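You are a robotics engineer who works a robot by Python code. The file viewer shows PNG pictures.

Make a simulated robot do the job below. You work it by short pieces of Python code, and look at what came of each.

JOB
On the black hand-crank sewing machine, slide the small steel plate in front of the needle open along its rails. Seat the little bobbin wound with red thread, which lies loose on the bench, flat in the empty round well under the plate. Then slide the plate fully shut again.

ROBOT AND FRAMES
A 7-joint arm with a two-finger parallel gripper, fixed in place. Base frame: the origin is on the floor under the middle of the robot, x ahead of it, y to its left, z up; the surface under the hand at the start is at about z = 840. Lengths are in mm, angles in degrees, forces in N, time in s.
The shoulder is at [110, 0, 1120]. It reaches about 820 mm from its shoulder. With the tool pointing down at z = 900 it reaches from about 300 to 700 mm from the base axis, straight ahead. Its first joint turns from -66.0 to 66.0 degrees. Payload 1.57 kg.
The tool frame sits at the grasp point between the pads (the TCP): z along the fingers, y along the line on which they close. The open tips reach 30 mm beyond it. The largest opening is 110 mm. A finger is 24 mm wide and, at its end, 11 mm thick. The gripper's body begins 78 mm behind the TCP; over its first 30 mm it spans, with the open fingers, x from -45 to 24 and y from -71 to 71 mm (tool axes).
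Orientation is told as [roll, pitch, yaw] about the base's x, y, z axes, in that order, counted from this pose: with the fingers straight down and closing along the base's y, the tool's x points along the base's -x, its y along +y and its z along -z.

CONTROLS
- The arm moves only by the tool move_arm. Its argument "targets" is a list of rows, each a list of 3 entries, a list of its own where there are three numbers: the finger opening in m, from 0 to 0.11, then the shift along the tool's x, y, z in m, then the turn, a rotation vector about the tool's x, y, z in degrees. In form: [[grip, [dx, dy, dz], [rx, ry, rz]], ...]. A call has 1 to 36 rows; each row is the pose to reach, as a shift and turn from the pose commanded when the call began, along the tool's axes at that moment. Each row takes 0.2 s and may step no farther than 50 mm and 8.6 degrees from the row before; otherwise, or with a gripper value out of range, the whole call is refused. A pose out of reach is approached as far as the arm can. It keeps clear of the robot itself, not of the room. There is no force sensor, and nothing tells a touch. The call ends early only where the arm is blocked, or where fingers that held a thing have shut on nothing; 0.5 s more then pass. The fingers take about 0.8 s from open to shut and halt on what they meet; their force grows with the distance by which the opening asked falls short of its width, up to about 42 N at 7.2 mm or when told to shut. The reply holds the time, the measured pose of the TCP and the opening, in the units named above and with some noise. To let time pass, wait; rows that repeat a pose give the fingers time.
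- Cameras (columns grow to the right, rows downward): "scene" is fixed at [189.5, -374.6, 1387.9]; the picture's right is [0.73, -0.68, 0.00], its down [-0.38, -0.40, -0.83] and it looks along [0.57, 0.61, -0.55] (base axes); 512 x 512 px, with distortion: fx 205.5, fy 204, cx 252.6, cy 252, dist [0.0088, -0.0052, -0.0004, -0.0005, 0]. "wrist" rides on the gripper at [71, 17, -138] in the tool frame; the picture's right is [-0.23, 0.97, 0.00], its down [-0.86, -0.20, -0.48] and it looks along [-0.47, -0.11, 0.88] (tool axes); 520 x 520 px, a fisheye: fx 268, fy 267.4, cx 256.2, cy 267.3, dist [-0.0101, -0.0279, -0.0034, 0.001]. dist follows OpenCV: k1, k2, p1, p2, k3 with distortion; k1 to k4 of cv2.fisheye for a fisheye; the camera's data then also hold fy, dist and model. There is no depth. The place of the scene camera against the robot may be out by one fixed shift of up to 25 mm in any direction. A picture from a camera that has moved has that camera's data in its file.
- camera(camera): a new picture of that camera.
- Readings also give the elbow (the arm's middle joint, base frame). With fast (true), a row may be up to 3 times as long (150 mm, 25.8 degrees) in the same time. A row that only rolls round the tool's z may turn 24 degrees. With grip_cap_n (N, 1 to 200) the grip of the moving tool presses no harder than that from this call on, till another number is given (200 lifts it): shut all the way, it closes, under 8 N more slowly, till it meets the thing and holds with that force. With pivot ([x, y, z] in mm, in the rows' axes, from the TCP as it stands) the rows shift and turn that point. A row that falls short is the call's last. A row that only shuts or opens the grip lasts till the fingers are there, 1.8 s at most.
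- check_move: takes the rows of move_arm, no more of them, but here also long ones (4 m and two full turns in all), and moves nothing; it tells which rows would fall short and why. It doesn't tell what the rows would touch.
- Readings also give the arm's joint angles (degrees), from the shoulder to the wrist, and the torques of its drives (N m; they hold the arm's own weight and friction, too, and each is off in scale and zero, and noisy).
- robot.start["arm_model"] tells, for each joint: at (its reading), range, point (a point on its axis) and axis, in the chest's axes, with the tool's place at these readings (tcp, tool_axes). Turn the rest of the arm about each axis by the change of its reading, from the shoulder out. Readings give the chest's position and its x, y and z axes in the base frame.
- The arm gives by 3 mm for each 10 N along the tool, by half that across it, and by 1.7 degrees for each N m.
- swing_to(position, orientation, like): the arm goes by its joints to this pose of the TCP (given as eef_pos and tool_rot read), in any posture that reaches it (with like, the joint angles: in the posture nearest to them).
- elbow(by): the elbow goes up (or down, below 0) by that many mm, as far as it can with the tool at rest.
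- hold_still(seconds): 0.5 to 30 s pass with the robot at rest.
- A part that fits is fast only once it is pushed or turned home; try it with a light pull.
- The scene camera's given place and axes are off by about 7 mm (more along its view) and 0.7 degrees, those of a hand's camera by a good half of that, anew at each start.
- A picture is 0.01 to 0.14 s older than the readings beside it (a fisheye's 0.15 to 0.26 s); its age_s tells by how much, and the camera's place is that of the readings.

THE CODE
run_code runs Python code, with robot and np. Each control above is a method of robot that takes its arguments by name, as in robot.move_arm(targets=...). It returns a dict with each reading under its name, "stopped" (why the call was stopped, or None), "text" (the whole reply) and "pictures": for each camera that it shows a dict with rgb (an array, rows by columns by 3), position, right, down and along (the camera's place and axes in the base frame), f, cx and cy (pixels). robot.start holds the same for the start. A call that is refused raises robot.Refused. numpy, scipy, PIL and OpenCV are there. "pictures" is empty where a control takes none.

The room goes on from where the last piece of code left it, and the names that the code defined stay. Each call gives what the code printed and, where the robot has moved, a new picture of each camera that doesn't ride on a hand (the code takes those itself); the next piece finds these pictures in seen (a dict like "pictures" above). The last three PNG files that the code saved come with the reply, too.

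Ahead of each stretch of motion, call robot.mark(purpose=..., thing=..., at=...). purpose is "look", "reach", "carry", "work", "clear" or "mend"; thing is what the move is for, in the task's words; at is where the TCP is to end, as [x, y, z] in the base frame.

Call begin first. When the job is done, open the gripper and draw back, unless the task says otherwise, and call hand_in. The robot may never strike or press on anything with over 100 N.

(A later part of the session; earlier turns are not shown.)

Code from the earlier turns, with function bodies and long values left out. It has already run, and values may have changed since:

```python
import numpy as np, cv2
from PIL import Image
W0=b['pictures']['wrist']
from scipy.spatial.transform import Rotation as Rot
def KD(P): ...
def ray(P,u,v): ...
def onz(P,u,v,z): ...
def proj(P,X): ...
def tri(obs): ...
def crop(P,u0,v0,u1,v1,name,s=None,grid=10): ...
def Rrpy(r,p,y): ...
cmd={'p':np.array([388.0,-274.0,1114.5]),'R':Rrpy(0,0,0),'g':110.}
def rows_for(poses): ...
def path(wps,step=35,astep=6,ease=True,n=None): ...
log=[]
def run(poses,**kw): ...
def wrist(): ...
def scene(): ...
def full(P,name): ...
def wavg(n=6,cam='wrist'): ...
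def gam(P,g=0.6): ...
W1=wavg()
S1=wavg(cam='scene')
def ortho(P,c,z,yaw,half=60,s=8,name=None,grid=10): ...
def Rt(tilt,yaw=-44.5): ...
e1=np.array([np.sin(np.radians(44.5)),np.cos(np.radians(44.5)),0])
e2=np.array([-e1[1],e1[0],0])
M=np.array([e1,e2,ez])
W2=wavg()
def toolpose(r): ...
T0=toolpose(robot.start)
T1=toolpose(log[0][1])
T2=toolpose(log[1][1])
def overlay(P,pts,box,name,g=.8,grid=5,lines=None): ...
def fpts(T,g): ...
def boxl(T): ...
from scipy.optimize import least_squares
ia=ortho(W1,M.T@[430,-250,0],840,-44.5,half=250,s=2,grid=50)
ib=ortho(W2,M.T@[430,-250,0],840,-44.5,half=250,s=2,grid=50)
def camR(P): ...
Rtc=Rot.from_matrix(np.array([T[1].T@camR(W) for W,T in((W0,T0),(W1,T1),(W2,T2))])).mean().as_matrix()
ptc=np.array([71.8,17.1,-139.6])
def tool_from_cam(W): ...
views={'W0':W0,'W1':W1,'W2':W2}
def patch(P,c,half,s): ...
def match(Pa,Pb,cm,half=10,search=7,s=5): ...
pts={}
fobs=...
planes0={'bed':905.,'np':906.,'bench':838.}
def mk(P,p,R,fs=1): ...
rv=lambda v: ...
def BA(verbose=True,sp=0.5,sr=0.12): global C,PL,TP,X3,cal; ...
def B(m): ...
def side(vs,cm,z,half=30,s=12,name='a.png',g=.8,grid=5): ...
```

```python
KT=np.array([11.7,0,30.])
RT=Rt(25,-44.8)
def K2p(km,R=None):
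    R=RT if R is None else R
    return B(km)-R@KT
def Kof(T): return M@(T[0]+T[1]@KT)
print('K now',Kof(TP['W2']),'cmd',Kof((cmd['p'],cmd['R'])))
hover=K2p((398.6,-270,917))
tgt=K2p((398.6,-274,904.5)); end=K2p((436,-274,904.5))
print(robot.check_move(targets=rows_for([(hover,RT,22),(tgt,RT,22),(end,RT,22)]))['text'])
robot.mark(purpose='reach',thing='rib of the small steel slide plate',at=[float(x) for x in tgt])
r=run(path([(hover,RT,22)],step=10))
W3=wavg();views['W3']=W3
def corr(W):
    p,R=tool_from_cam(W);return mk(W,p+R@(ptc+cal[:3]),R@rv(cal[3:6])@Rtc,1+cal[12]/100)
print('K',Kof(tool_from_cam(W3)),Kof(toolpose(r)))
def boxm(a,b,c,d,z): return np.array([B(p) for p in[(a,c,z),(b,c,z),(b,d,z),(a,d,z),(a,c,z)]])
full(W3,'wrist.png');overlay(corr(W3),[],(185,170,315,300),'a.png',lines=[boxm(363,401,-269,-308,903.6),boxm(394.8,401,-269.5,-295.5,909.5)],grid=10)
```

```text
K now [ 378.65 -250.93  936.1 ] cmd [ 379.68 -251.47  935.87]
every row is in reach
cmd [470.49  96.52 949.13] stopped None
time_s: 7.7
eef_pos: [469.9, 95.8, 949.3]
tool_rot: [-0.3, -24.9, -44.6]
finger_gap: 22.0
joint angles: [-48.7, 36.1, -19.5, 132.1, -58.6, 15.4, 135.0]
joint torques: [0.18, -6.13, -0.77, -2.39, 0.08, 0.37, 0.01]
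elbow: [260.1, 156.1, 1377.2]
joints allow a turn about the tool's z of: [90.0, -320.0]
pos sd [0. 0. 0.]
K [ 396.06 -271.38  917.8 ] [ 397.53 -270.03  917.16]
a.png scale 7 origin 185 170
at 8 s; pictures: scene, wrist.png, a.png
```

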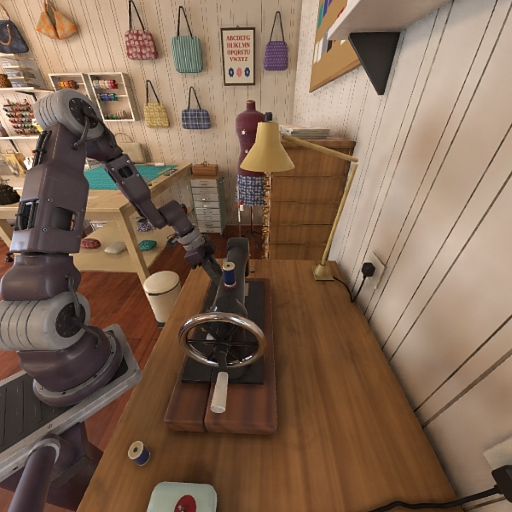

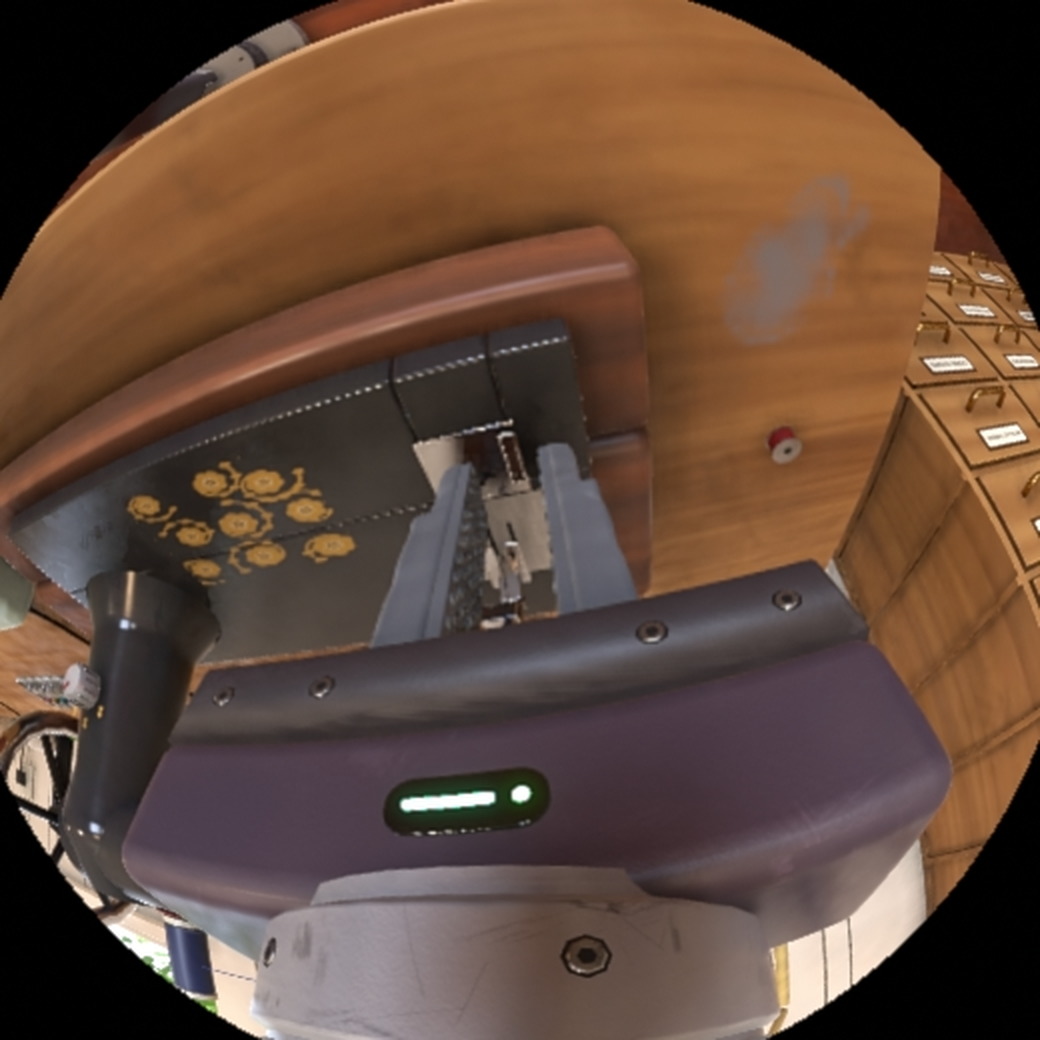

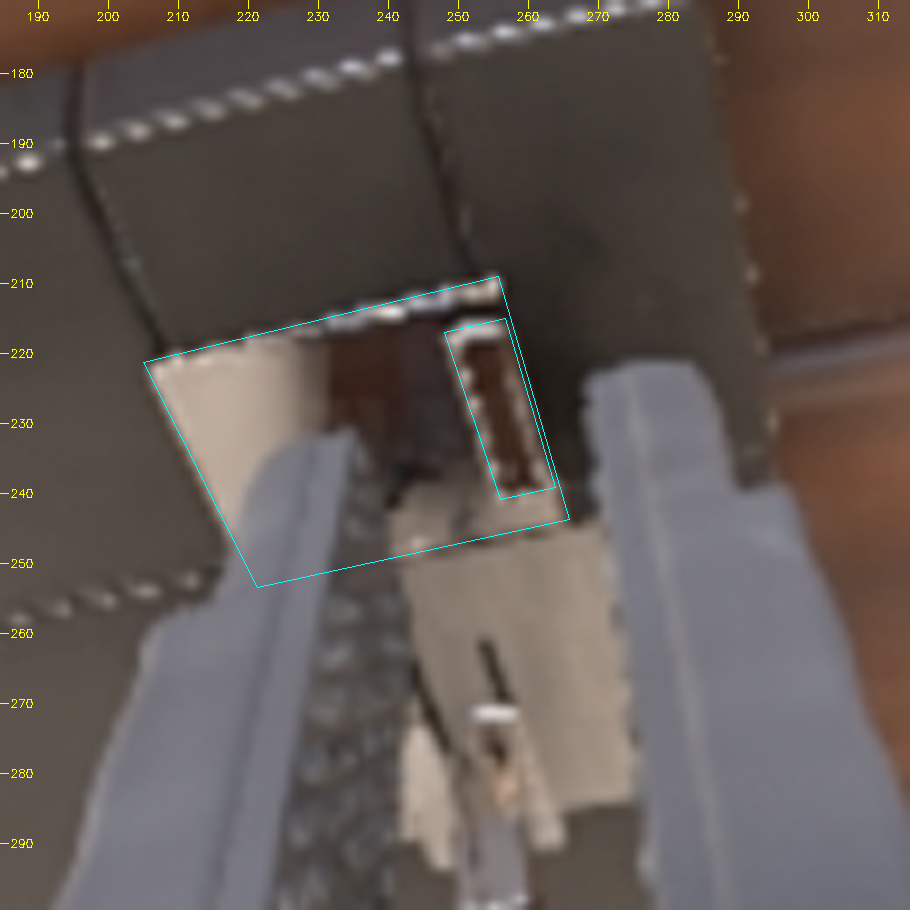

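```python
def match2(Pa,Pb,c,half=7,search=4,s=6):
    a=patch(Pa,c,half,s);b=patch(Pb,c,half+search,s)
    r=cv2.matchTemplate(b,a,cv2.TM_CCOEFF_NORMED);_,mx,_,(x,y)=cv2.minMaxLoc(r)
    edge=min(x,y,r.shape[1]-1-x,r.shape[0]-1-y)==0
    d=(x/s-search)*e1-(y/s-search)*e2
    return proj(Pb,c+d)[0],(0 if edge else mx),M@d
for i,uv in enumerate([(162.5,235.2),(181.2,248.7),(147.5,255.2),(158,270.6),(127.2,277.6)]):
    pts['fl%d'%(i+3)]=('bed',{'W2':uv})
def addview(v,W,thr=.95,ref='W2',show=True):
    views[v]=W;Pn=corr(W);got=[]
    for n,(pl,o) in pts.items():
        if pl is None or not (n.startswith('fl') or n.startswith('st') or n.startswith('np') or n.startswith('fd')): continue
        rf=ref if ref in o else 'W2'
        if rf not in o: continue
        c=onz(C[rf],*o[rf],PL[pl])
        uv,mx,d=match2(C[rf],Pn,c,half=18 if pl=='bench' else (4 if pl=='np' else 8),search=5)
        if mx>thr and 15<uv[0]<505 and 15<uv[1]<505: o[v]=uv;got.append((n,round(mx,3),d[:2].round(1).tolist()))
    if show: print(got)
addview('W3',W3)
pts['ch_l'][1]['W3']=(195.5,190.3);pts['ch_r'][1]['W3']=(244,177.3)
fobs+=[('W3','W3',1,-11,0,(235,230.3)),('W3','W3',1,11,0,(267.8,223))]
crop(gam(W3,.8),370,200,415,245,'c.png',grid=5)
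def darkspot(P,u,v,r=3):
    g=cv2.GaussianBlur(cv2.resize(P['rgb'][int(v)-8:int(v)+9,int(u)-8:int(u)+9].astype(np.float32).sum(2),None,fx=10,fy=10,interpolation=cv2.INTER_CUBIC),(0,0),8)
    h=g[85-10*r:85+10*r,85-10*r:85+10*r];y,x=np.unravel_index(h.argmin(),h.shape)
    return (int(u)-8+(x+85-10*r+.5)/10-.5,int(v)-8+(y+85-10*r+.5)/10-.5)
pts['bob'][1]['W3']=darkspot(W3,394,225);print(pts['bob'],darkspot(W2,396,224),darkspot(W0,458,275,2))
BA();print('K',Kof(TP['W3']),'bob',M@X3['bob'])
for n,a,b,c in [('rib front',(266.5,263.1),(277.2,214),(252.7,217))]:
    X,e=tri([(C['W1'],*a),(C['W2'],*b),(C['W3'],*c)]);print(n,M@X,e)
side(['W2','W3'],(382,-288),PL['np']+6,name='a.png')
```

```text
[('fl0', 0.987, [-0.2, -0.8]), ('fl1', 0.985, [-0.3, -0.8]), ('fl2', 0.99, [-0.2, -0.7]), ('st0', 0.996, [0.0, 0.0]), ('st1', 0.996, [-0.2, 0.0]), ('st2', 0.997, [0.0, 0.3]), ('st3', 0.981, [-0.3, -0.8]), ('fl3', 0.985, [-0.2, -0.7]), ('fl4', 0.977, [-0.2, -0.5]), ('fl5', 0.979, [-0.2, -0.7]), ('fl6', 0.972, [0.2, -0.5]), ('fl7', 0.97, [0.0, -0.7])]
c.png scale 22 origin 370 200
(None, {'S': (251.7, 268.9), 'W0': (457.7, 275), 'W2': (395.7, 223.9), 'W3': (np.float64(393.45), np.float64(224.95))}) (np.float64(395.85), np.float64(223.85)) (np.float64(456.05), np.float64(273.05))
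S rms 0.18 []
W0 rms 0.13 []
W1 rms 0.25 [('np_r', [-0.8, 0.0])]
W2 rms 0.13 []
W3 rms 0.09 []
wrist [ 0.6   0.05 -1.97 -0.17 -0.29  0.24] sd [0.75 0.6  0.81 0.17 0.21 0.14] 
scene [ 12.17  12.26 -15.04   0.2   -0.35  -0.06] f,w,t [ 0.09 11.59 10.18]
{'bed': 901.4, 'np': 903.53, 'bench': 841.0} [1.02 0.8  1.69]
W0 [ 0.14  0.01  0.05  0.05 -0.   -0.1 ] tcp(m) [  76.47 -468.42 1114.1 ]
W1 [ 0.03 -0.93 -0.13 -0.13 -0.06  0.01] tcp(m) [ 400.88 -197.39 1040.52]
W2 [0.06 0.64 0.14 0.08 0.09 0.07] tcp(m) [ 378.64 -249.11  968.24]
W3 [-0.25  0.12 -0.04  0.   -0.04 -0.06] tcp(m) [ 396.16 -269.01  949.9 ]
K [ 395.98 -271.12  917.76] bob [ 550.39 -377.81  853.17]
rib front [ 397.75 -268.9   910.62] [0.42189426400893837, 0.3027620086176278, 0.36405718094574036]
at 8 s; pictures: c.png, a.png
```

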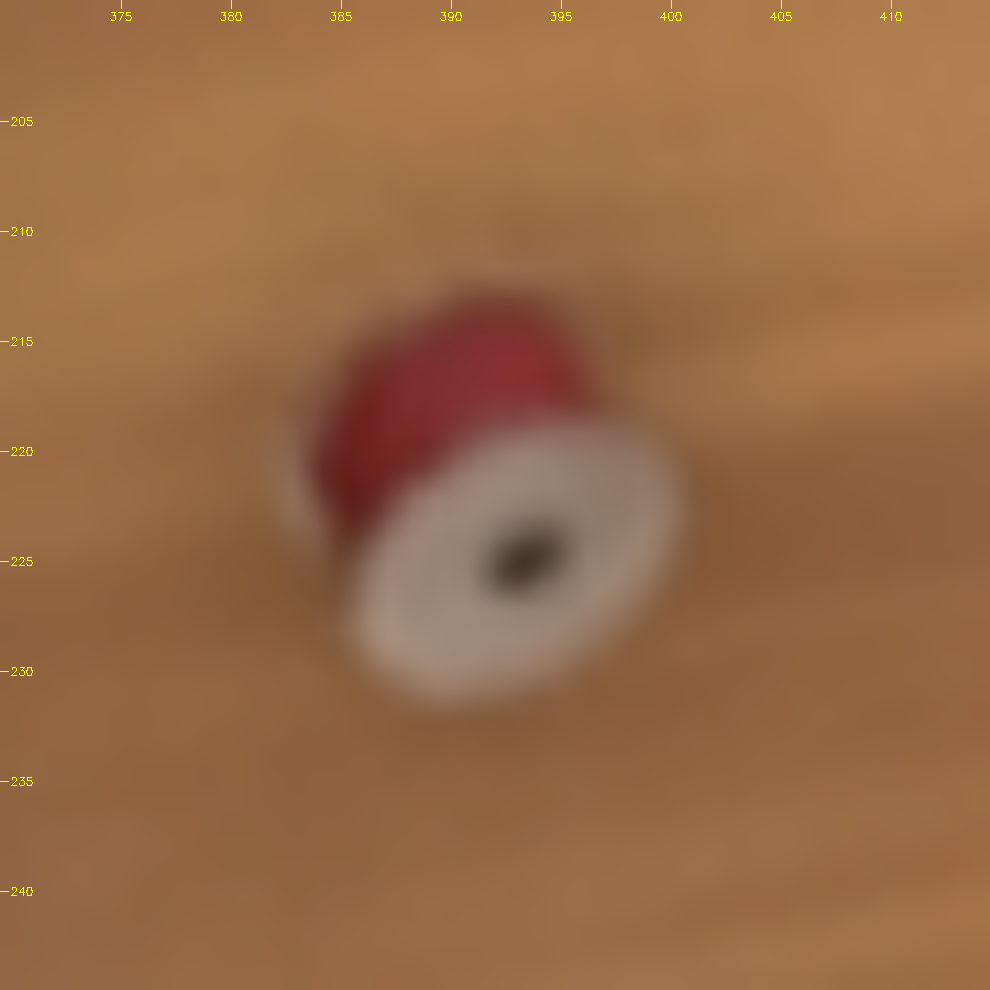

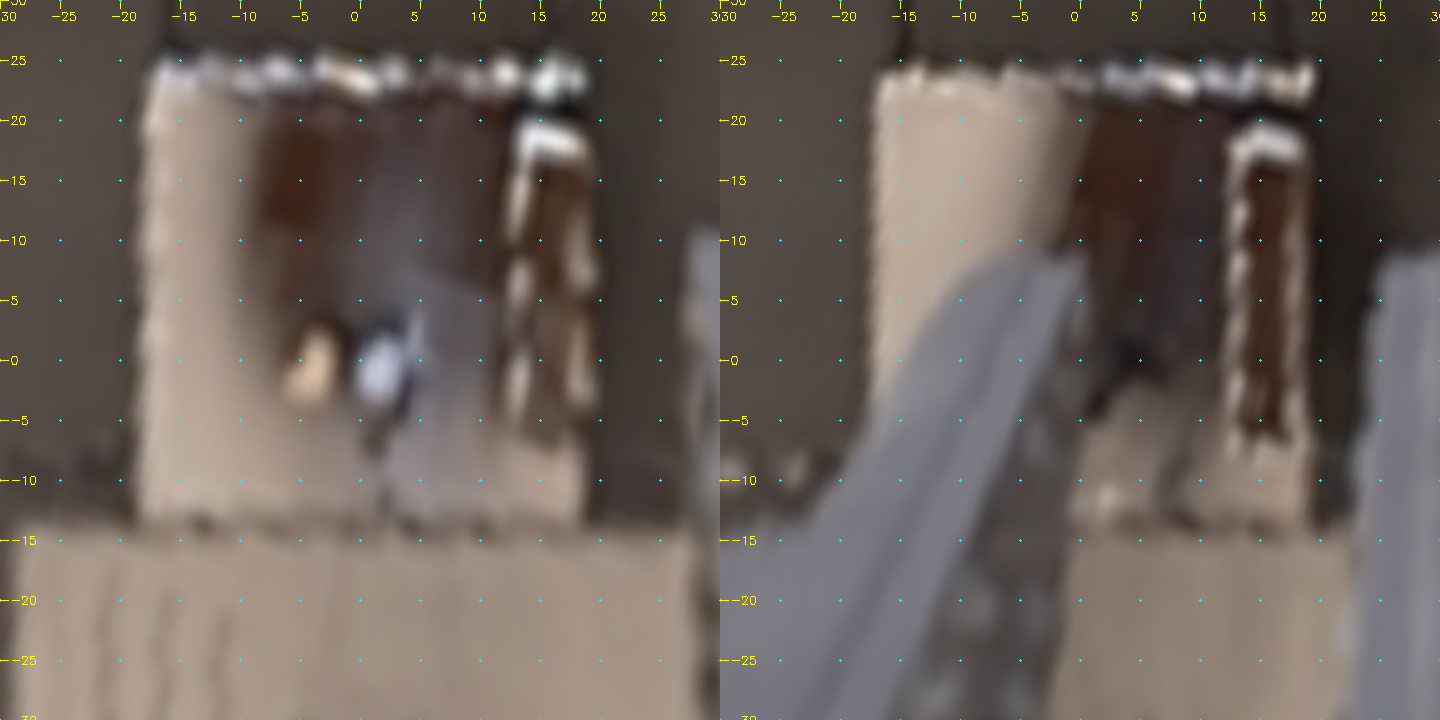

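```python
tgt=K2p((399.8,-273,904.3))
robot.mark(purpose='reach',thing='rib of the small steel slide plate',at=[float(x) for x in tgt])
ps=path([(tgt,RT,18)],n=3)+[(tgt,RT,18),(tgt,RT,0)]
r=run(ps,grip_cap_n=15)
W4=wavg();addview('W4',W4);BA(False);print('K',Kof(TP['W4']),Kof(toolpose(r)),PL)
overlay(C['W4'],[],(185,170,315,300),'a.png',lines=[boxm(363,401,-269,-308,903.6),boxm(394.8,401,-269.5,-295.5,909.5)],grid=10)
S=wavg(6,'scene');crop(gam(S,.6),170,220,270,320,'b.png')
```

```text
cmd [473.47  95.27 936.43] stopped None
time_s: 10.5
eef_pos: [472.2, 94.4, 936.6]
tool_rot: [-0.2, -25.0, -44.7]
finger_gap: 5.1
joint angles: [-51.1, 39.3, -23.9, 132.3, -60.8, 11.0, 137.7]
joint torques: [-0.77, -6.94, -0.84, -3.34, -0.18, -0.4, 0.02]
elbow: [263.8, 174.3, 1368.5]
joints allow a turn about the tool's z of: [100.0, -330.0]
pos sd [0. 0. 0.]
[('fl0', 0.987, [-0.2, -0.7]), ('fl1', 0.977, [-0.2, -0.7]), ('fl2', 0.988, [-0.0, -0.5]), ('st0', 0.996, [0.8, 0.2]), ('st1', 0.996, [0.5, 0.2]), ('st2', 0.997, [0.7, 0.3]), ('st3', 0.976, [0.2, -0.5]), ('np_l', 0.983, [0.7, -0.5]), ('fl3', 0.987, [0.0, -0.7]), ('fl4', 0.975, [0.2, -0.5]), ('fl5', 0.97, [0.0, -0.7]), ('fl6', 0.967, [0.2, -0.5]), ('fl7', 0.966, [0.2, -0.5])]
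K [ 397.8  -273.97  905.33] [ 398.19 -272.71  904.47] {'bed': np.float64(901.7525814876202), 'np': np.float64(903.5373639289404), 'bench': np.float64(840.936600715336)}
a.png scale 7 origin 185 170
pos sd [0. 0. 0.]
b.png scale 10 origin 170 220
at 11 s; pictures: scene, a.png, b.png
```

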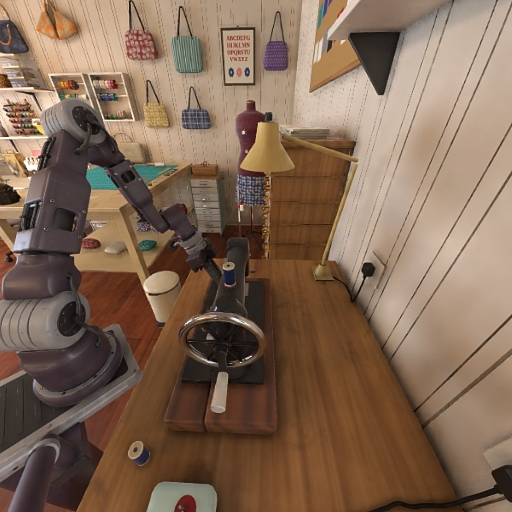

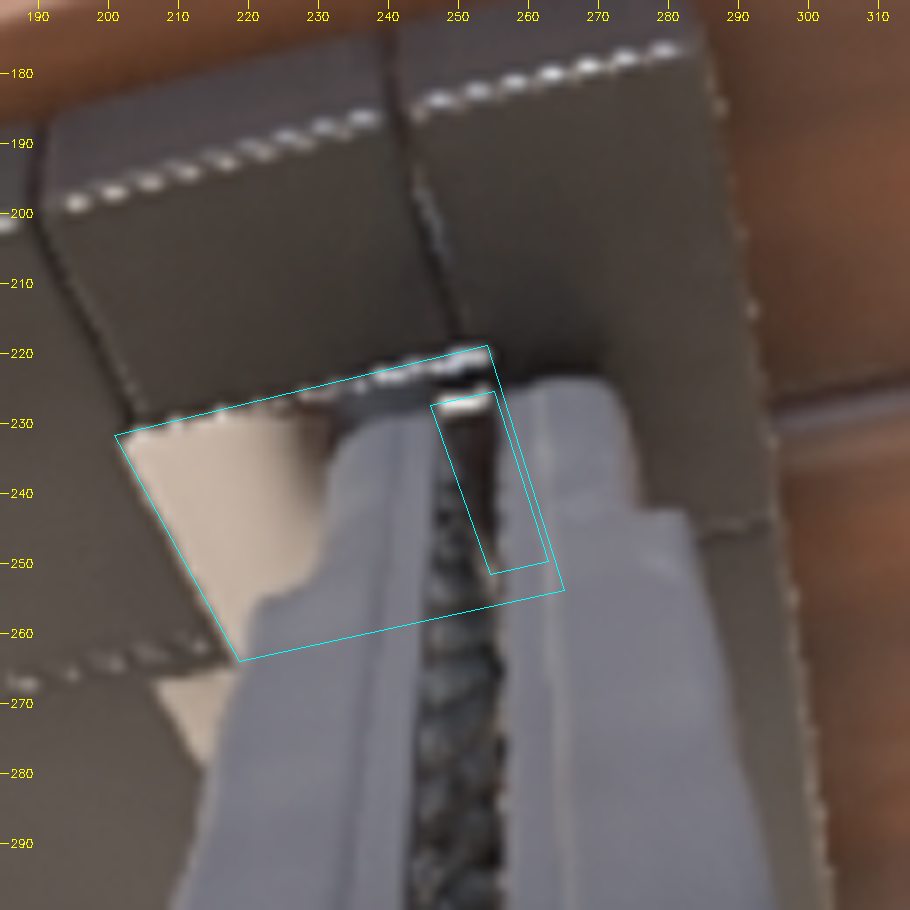

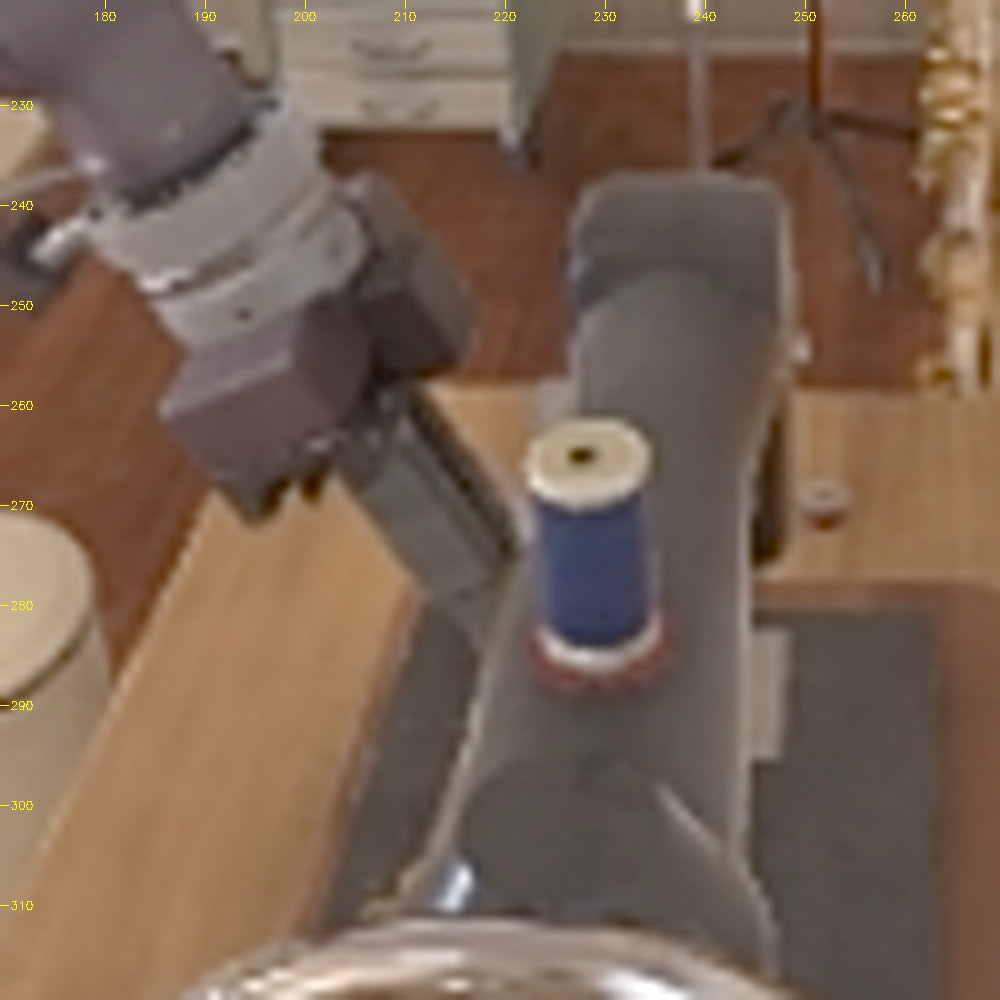

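```python
def edge_yaw(P):
    xs=np.arange(200,420,4.);ys=[]
    for x in xs:
        yy=np.arange(-246,-234,.1);acc=0
        for dx in np.arange(-2,2,.5):
            uv=proj(P,[B((x+dx,y,PL['bed'])) for y in yy]).astype(np.float32)
            acc=acc+cv2.remap(P['rgb'].astype(np.float32)[...,2],uv[None,:,0],uv[None,:,1],cv2.INTER_CUBIC)[0]
        ys.append(yy[acc.argmax()])
    ys=np.array(ys);k=np.polyfit(xs,ys,1);ok=np.abs(np.polyval(k,xs)-ys)<1;k=np.polyfit(xs[ok],ys[ok],1)
    return np.degrees(k[0]),np.polyval(k,382),ok.mean()
for v in('W1','W2','W3','W4'): print(v,edge_yaw(C[v]))
sl=np.radians(np.mean([edge_yaw(C[v])[0] for v in('W1','W2','W3','W4')]))
u1=B((np.cos(sl),np.sin(sl),0));print(np.degrees(sl))
p_closed=cmd['p'].copy()
robot.mark(purpose='work',thing='slide the small steel plate open',at=[float(x) for x in p_closed+35*u1])
r=run(path([(p_closed+6*u1,RT,0)],n=2))
W5=wavg();addview('W5',W5,show=False);BA(False);print('K',Kof(TP['W5']),Kof(toolpose(r)))
overlay(C['W5'],[],(175,170,305,300),'a.png',lines=[boxm(363,401,-269,-308,903.6)],grid=10)
```

```text
W1 (np.float64(-0.5594382140910515), np.float64(-240.62632431109085), np.float64(0.8))
W2 (np.float64(-0.5052652706338915), np.float64(-240.93802669552693), np.float64(1.0))
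W3 (np.float64(0.018625733227833705), np.float64(-241.08423252243205), np.float64(0.6363636363636364))
W4 (np.float64(-0.4976557899443805), np.float64(-241.25543586550455), np.float64(0.6181818181818182))
-0.3859333853603725
cmd [477.7   99.52 936.43] stopped None
time_s: 11.7
eef_pos: [472.5, 94.8, 936.5]
tool_rot: [-1.1, -25.1, -44.5]
finger_gap: 5.1
joint angles: [-49.1, 39.1, -20.7, 131.2, -59.3, 13.9, 136.1]
joint torques: [-2.35, -8.64, 0.59, -10.76, -1.27, -2.71, 0.06]
elbow: [268.0, 171.2, 1363.1]
joints allow a turn about the tool's z of: [100.0, -320.0]
pos sd [0. 0. 0.]
K [ 397.86 -273.92  905.06] [ 398.22 -272.69  904.37]
a.png scale 7 origin 175 170
at 12 s; pictures: scene, a.png
```

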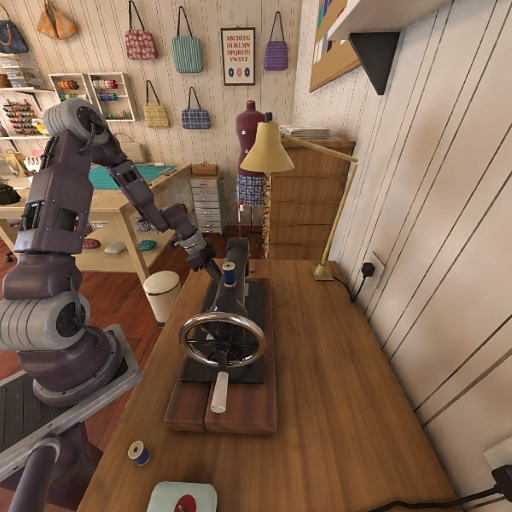

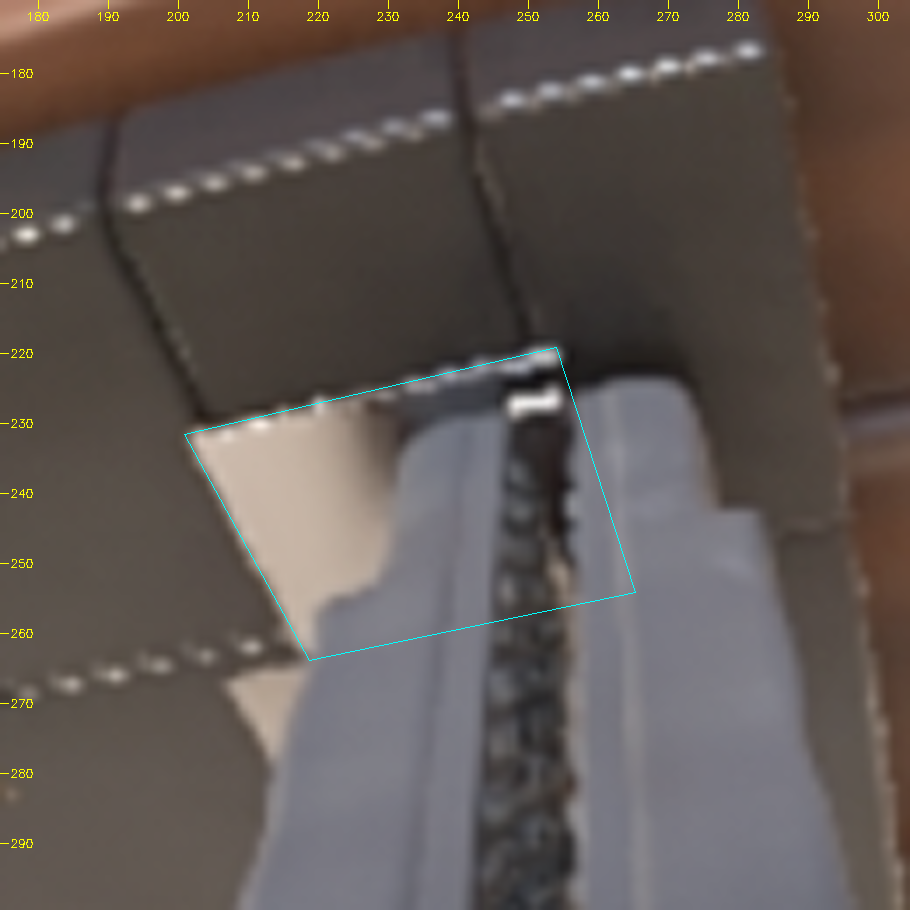

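```python
am=robot.start['arm_model']
def FK(q):
    R=np.eye(3);t=np.zeros(3);ax=[];pt=[]
    for i in range(7):
        a=R@np.array(am['axis'][i]);p=R@np.array(am['point'][i])+t;ax.append(a);pt.append(p)
        Ri=Rot.from_rotvec(a/np.linalg.norm(a)*np.radians(q[i]-am['at'][i])).as_matrix()
        R=Ri@R;t=Ri@(t-p)+p
    return R@np.array(am['tcp'])+t,R@np.array(am['tool_axes']).T,np.array(ax),np.array(pt)
def force(r,r0):
    p,R,ax,pt=FK(r['joint angles']);k=p+R@KT
    J=np.cross(ax,(k-pt)/1000);dt=np.array(r['joint torques'])-np.array(r0['joint torques'])
    F=np.linalg.lstsq(J,dt,rcond=None)[0];return M@F,dt-J@F
print(force(log[-1][1],log[-2][1]),force(log[-1][1],log[-3][1]),force(log[-2][1],log[-3][1]))
side(['W3','W5'],(382,-275),PL['bed'],half=60,s=7,name='a.png',g=.5,grid=10)
```

```text
(array([15.91, -4.52, -5.34]), array([ 0.06,  0.02,  0.18, -0.07, -0.07,  0.25, -0.15])) (array([17.89, -3.75, -3.94]), array([-0.26,  0.07, -0.28,  0.06, -0.18, -0.12, -0.16])) (array([1.94, 0.84, 1.48]), array([-0.3 ,  0.07, -0.45,  0.12, -0.14, -0.38, -0.01]))
at 12 s; pictures: a.png
```

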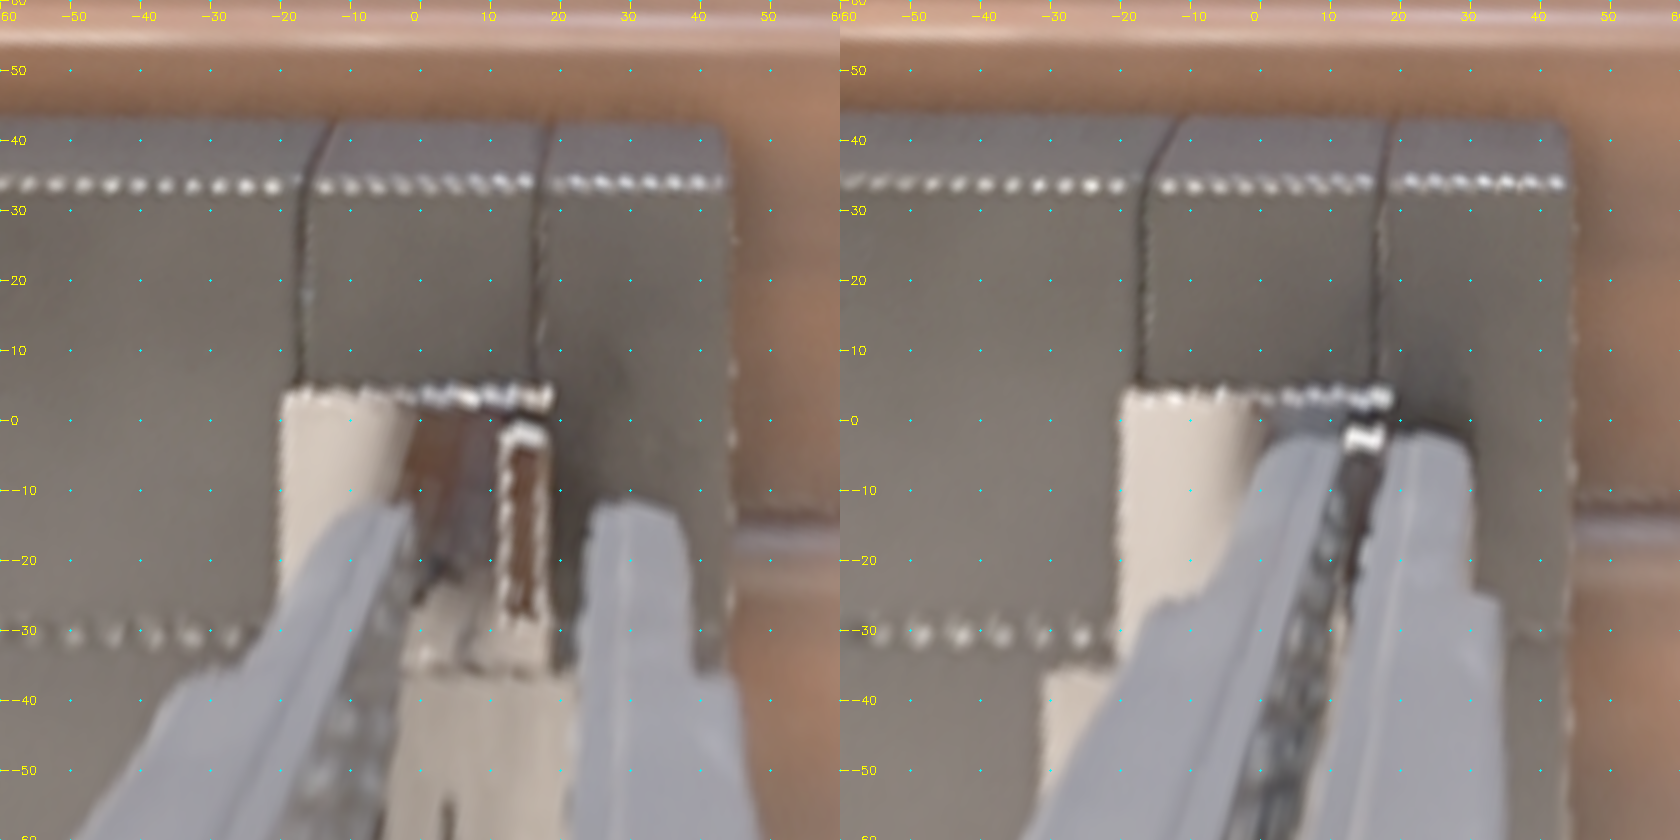

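```python
sl=np.radians(-0.5);u1=B((np.cos(sl),np.sin(sl),0));u2=B((-np.sin(sl),np.cos(sl),0))
r_free=log[-2][1]
p_closed=p_closed-0.6*u1
robot.mark(purpose='mend',thing='small steel plate: ease the side pull and start it toward the front',at=[float(x) for x in p_closed+6*u2])
r=run([(p_closed+0.5*u1,RT,0),(p_closed+3*u2,RT,0),(p_closed+6*u2,RT,0)])
print(force(r,r_free))
W6=wavg();addview('W6',W6,show=False);BA(False);print('K',Kof(TP['W6']),Kof(toolpose(r)))
overlay(C['W6'],[],(175,170,305,300),'a.png',lines=[boxm(363,401,-269,-308,903.6)],grid=10)
```

```text
cmd [468.8   99.09 936.43] stopped None
time_s: 12.6
eef_pos: [471.9, 96.4, 938.1]
tool_rot: [0.1, -25.9, -45.1]
finger_gap: 5.1
joint angles: [-53.9, 40.2, -26.9, 132.9, -61.4, 9.5, 139.1]
joint torques: [-4.24, -7.77, 3.6, -1.07, -0.12, -2.37, -0.02]
elbow: [257.4, 183.2, 1360.1]
joints allow a turn about the tool's z of: [90.0, -330.0]
(array([-3.33, 13.75,  3.26]), array([ 0.31, -0.16,  0.1 ,  0.07,  0.  , -0.28,  0.  ]))
pos sd [0. 0. 0.]
K [ 397.64 -273.45  904.93] [ 399.54 -271.59  906.  ]
a.png scale 7 origin 175 170
at 13 s; pictures: scene, a.png
```

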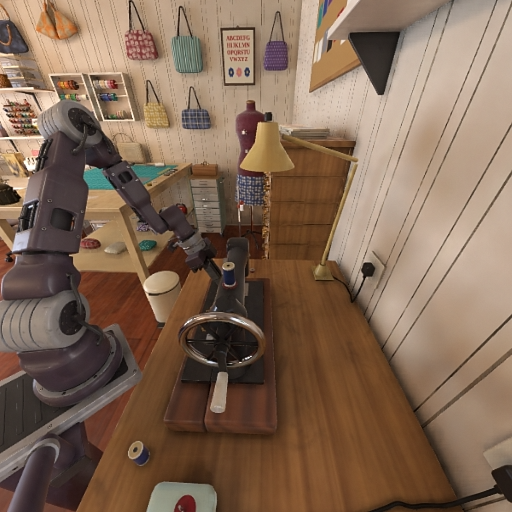

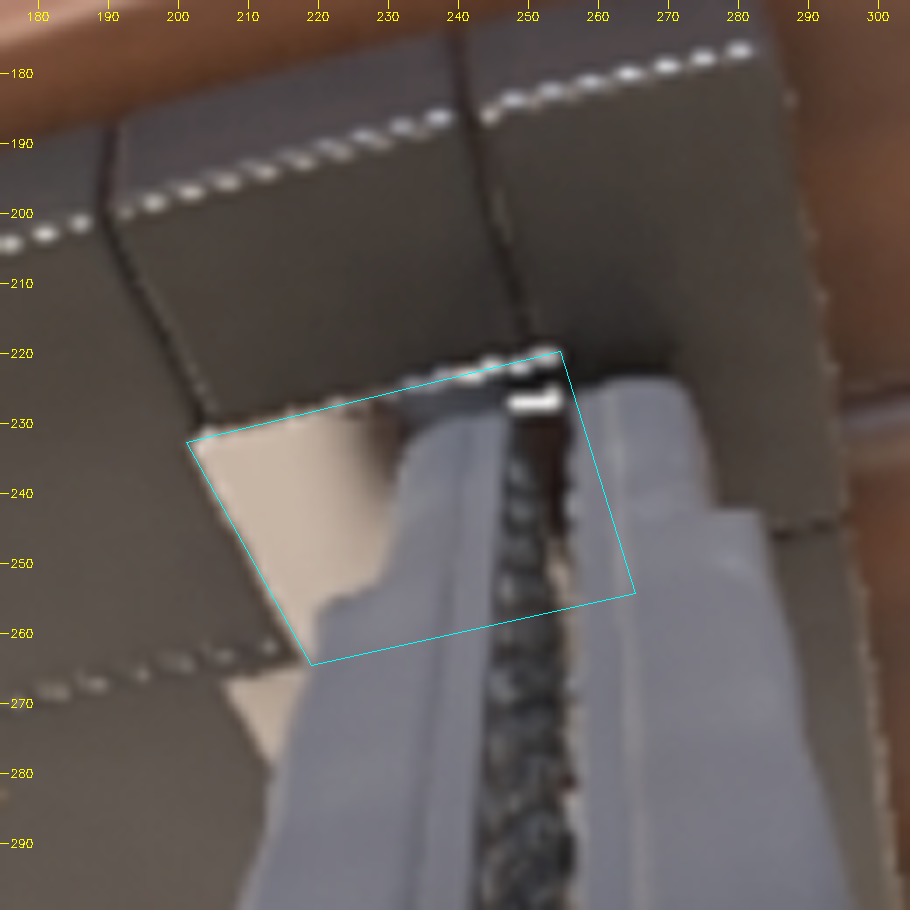

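```python
robot.mark(purpose='mend',thing='small steel plate: ease the front pull and start it toward the pillar',at=[float(x) for x in p_closed-7*u1])
r=run([(p_closed+0.5*u2,RT,0),(p_closed-3.5*u1,RT,0),(p_closed-7*u1,RT,0)])
print(force(r,r_free))
W7=wavg();addview('W7',W7,show=False);BA(False);print('K',Kof(TP['W7']),Kof(toolpose(r)))
overlay(C['W7'],[],(175,170,305,300),'a.png',lines=[boxm(363,401,-269,-308,903.6)],grid=10)
```

```text
cmd [468.09  89.9  936.43] stopped None
time_s: 13.5
eef_pos: [468.0, 90.0, 937.1]
tool_rot: [0.0, -24.9, -44.7]
finger_gap: 5.2
joint angles: [-53.5, 39.7, -27.8, 134.2, -61.7, 7.9, 138.3]
joint torques: [0.82, -6.92, -1.56, -1.88, 0.27, 0.62, -0.02]
elbow: [256.4, 180.3, 1365.4]
joints allow a turn about the tool's z of: [100.0, -330.0]
(array([-3.73, -1.01,  2.04]), array([ 0.55, -0.23,  0.46, -0.03,  0.27,  0.01,  0.  ]))
pos sd [0. 0. 0.]
K [ 393.32 -273.64  904.9 ] [ 392.21 -272.74  904.96]
a.png scale 7 origin 175 170
at 13 s; pictures: scene, a.png
```

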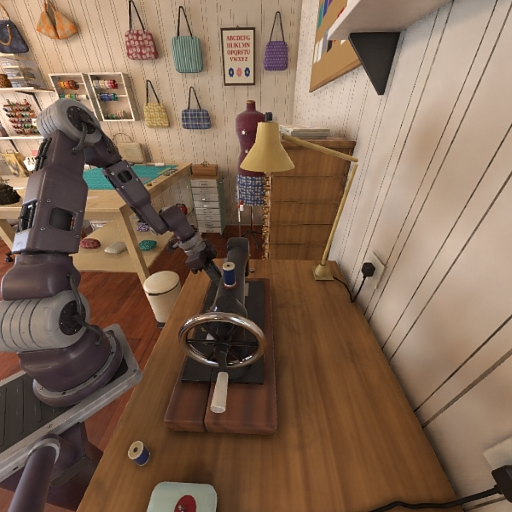

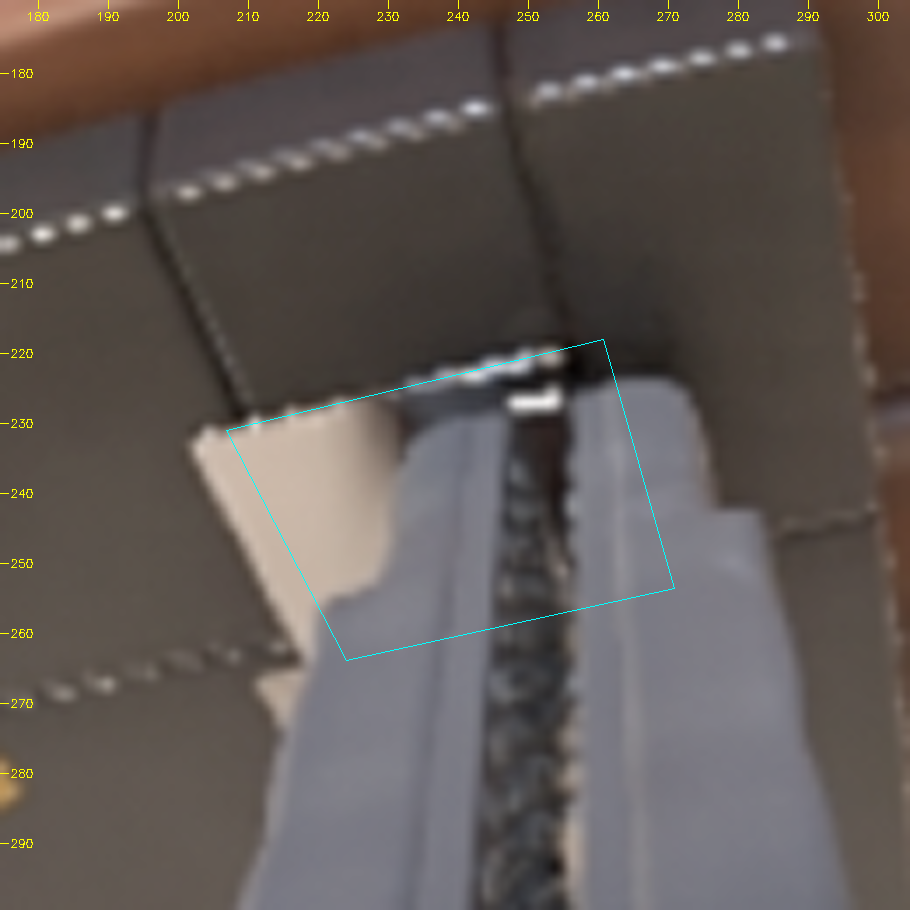

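```python
robot.mark(purpose='work',thing='slide the small steel plate open',at=[float(x) for x in p_closed-42*u1])
ps=path([(p_closed-42*u1,RT,0)],n=6)
print(robot.check_move(targets=rows_for(ps))['text'])
r=run(ps)
print(force(r,r_free))
W8=wavg();addview('W8',W8,show=False);BA(False);print('K',Kof(TP['W8']),Kof(toolpose(r)))
overlay(C['W8'],[],(195,160,335,300),'a.png',lines=[boxm(363,401,-269,-308,903.6)],grid=10,g=.65)
```

```text
every row is in reach
cmd [443.35  65.15 936.43] stopped None
time_s: 15.0
eef_pos: [442.3, 64.9, 937.1]
tool_rot: [-0.1, -24.8, -44.7]
finger_gap: 5.2
joint angles: [-63.8, 43.4, -42.7, 141.5, -54.2, -4.6, 130.7]
joint torques: [0.68, -5.77, -2.05, -1.57, 0.27, 0.51, 0.02]
elbow: [234.5, 211.9, 1351.9]
joints allow a turn about the tool's z of: [110.0, -310.0]
(array([-3.71, -2.74, -0.98]), array([-0.03,  0.03, -0.1 ,  0.07,  0.32, -0.22,  0.04]))
pos sd [0. 0. 0.]
K [ 358.53 -273.05  904.99] [ 356.24 -271.94  904.96]
a.png scale 7 origin 195 160
at 15 s; pictures: scene, a.png
```

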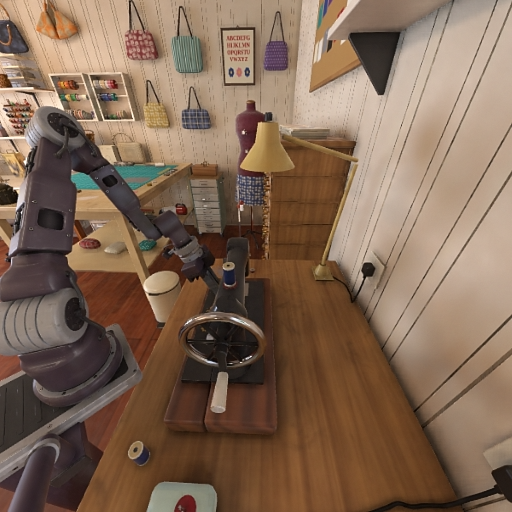

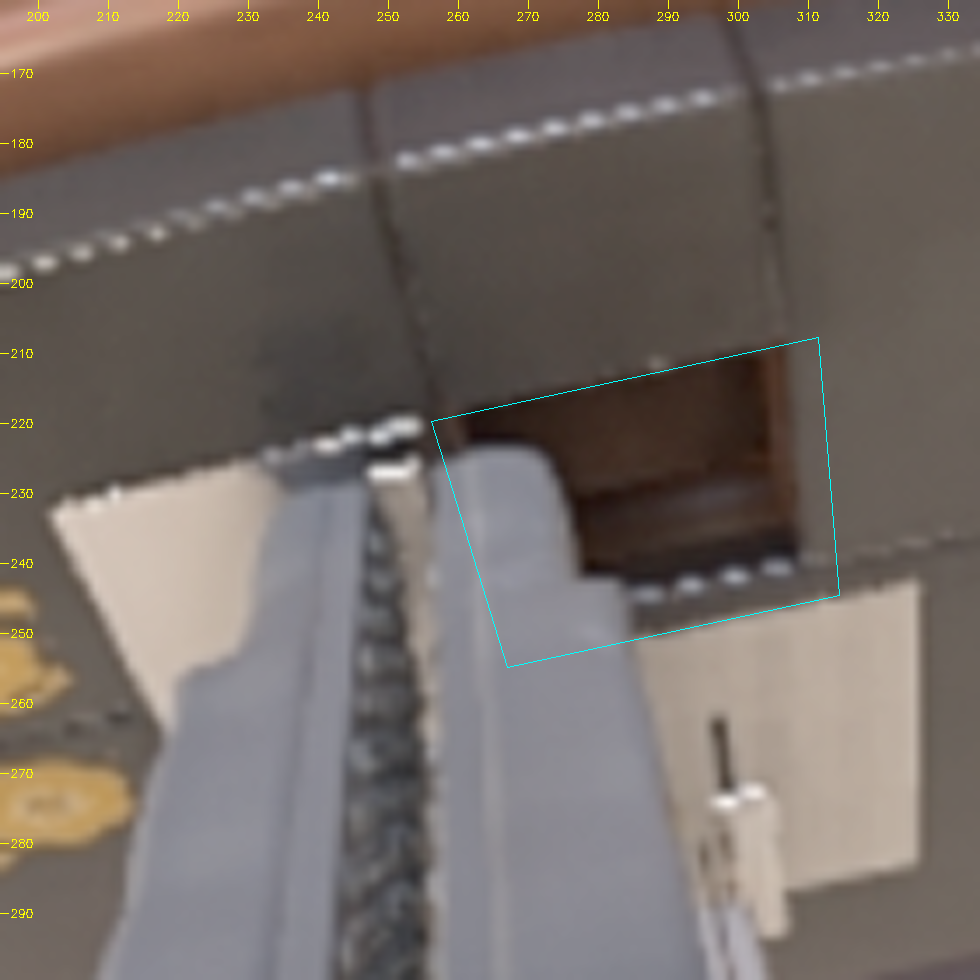

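```python
for d in (48,52,56,62):
    print(d,robot.check_move(targets=rows_for([(p_closed-d*u1,RT,0)]))['text'])
full(W8,'wrist.png')
side(['W8'],(382,-288),PL['bed'],half=30,s=14,name='a.png',g=.45,grid=5)
```

```text
48 every row is in reach
52 every row is in reach
56 every row is in reach
62 every row is in reach
at 15 s; pictures: scene, wrist.png, a.png
```

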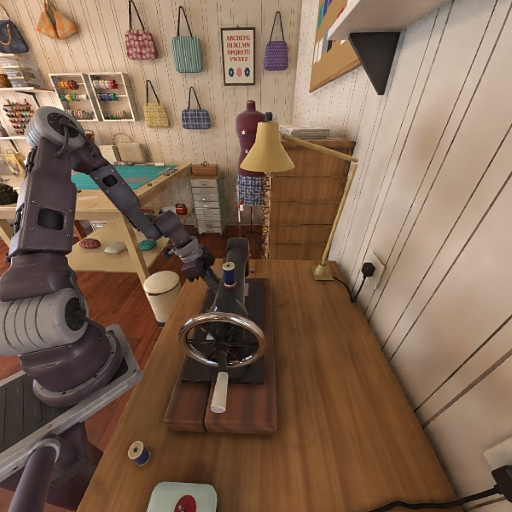

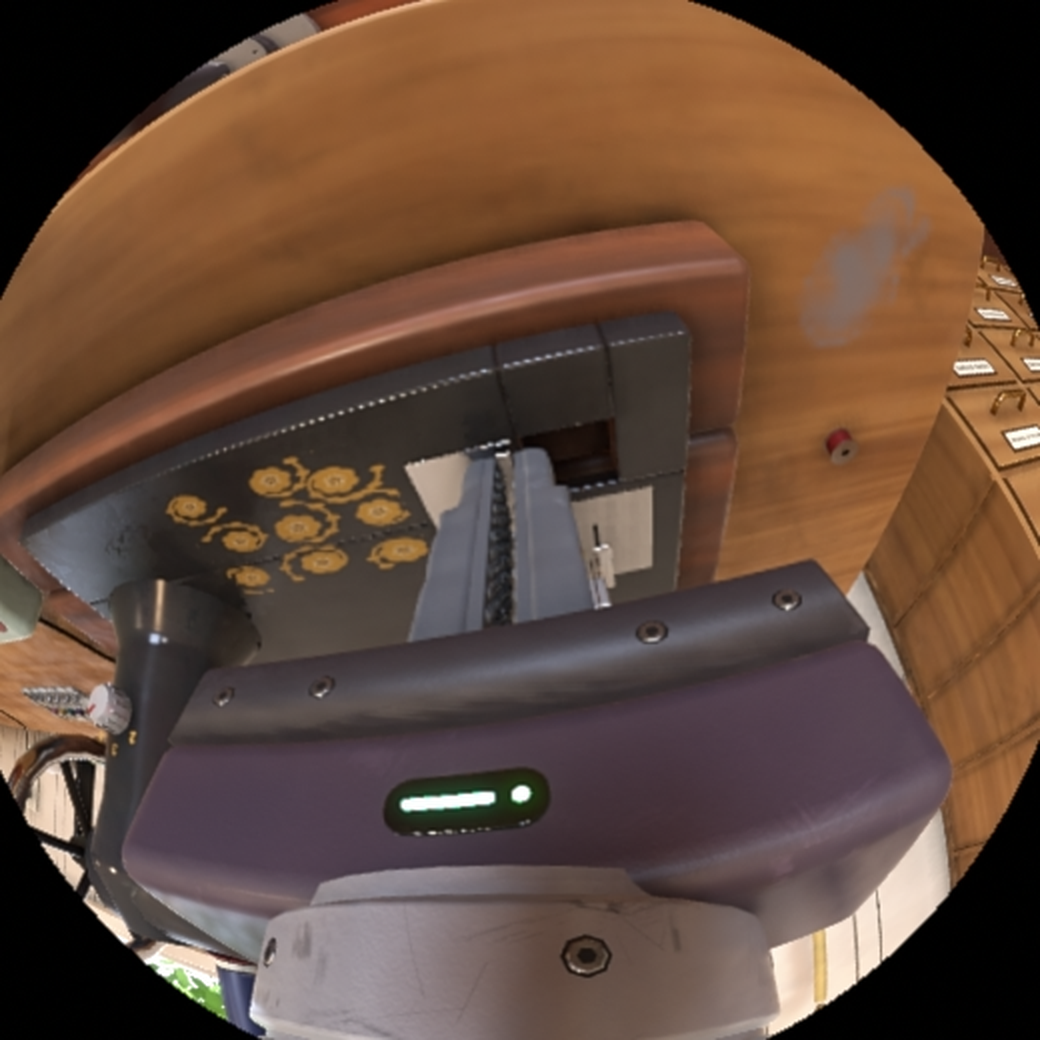

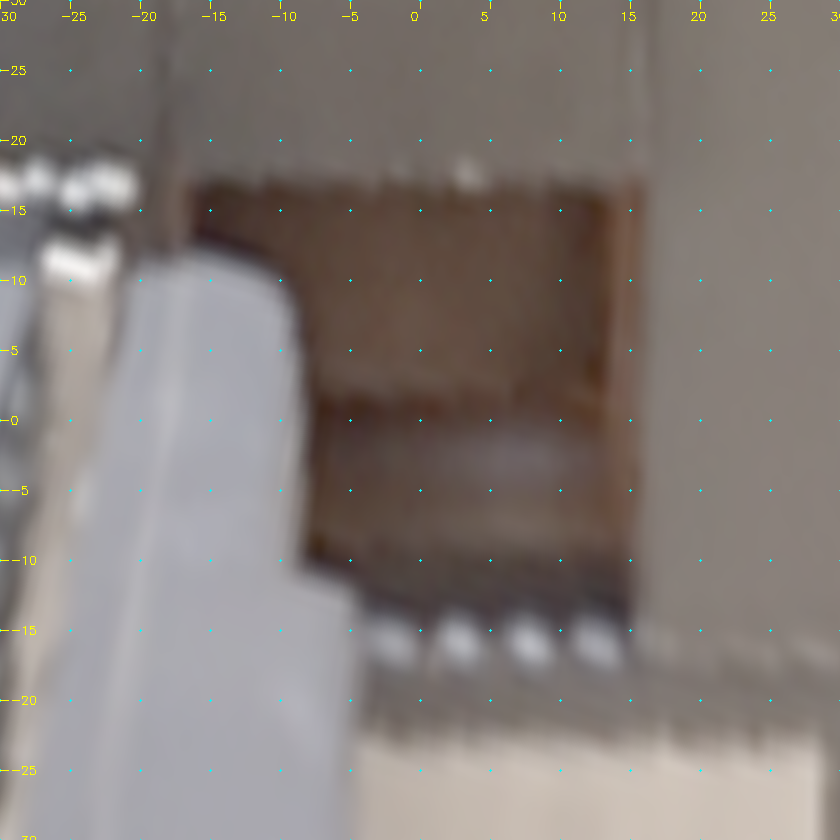

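```python
robot.mark(purpose='work',thing='slide the small steel plate open',at=[float(x) for x in p_closed-49*u1])
r=run(path([(p_closed-49*u1,RT,0)],n=3))
print(force(r,r_free))
W9=wavg();addview('W9',W9,show=False);BA(False);print('K',Kof(TP['W9']),Kof(toolpose(r)),'cam',M@C['W9']['position'])
side(['W9'],(392,-283),PL['bed'],half=65,s=8,name='a.png',g=.45,grid=10)
```

```text
cmd [438.4   60.2  936.43] stopped None
time_s: 15.8
eef_pos: [439.5, 62.9, 936.8]
tool_rot: [0.7, -24.9, -44.9]
finger_gap: 5.1
joint angles: [-63.8, 43.5, -40.8, 141.2, -39.5, -4.1, 117.6]
joint torques: [1.59, -4.15, -2.24, 4.11, 0.51, 2.21, -0.09]
elbow: [233.7, 213.6, 1348.7]
joints allow a turn about the tool's z of: [110.0, -300.0]
(array([-14.29,   1.1 ,   0.64]), array([-0.1 ,  0.07, -0.32,  0.26,  0.42, -0.69,  0.06]))
pos sd [0. 0. 0.]
K [ 352.18 -272.98  904.83] [ 353.27 -271.41  904.66] cam [ 369.15 -145.95 1035.28]
at 16 s; pictures: scene, a.png
```

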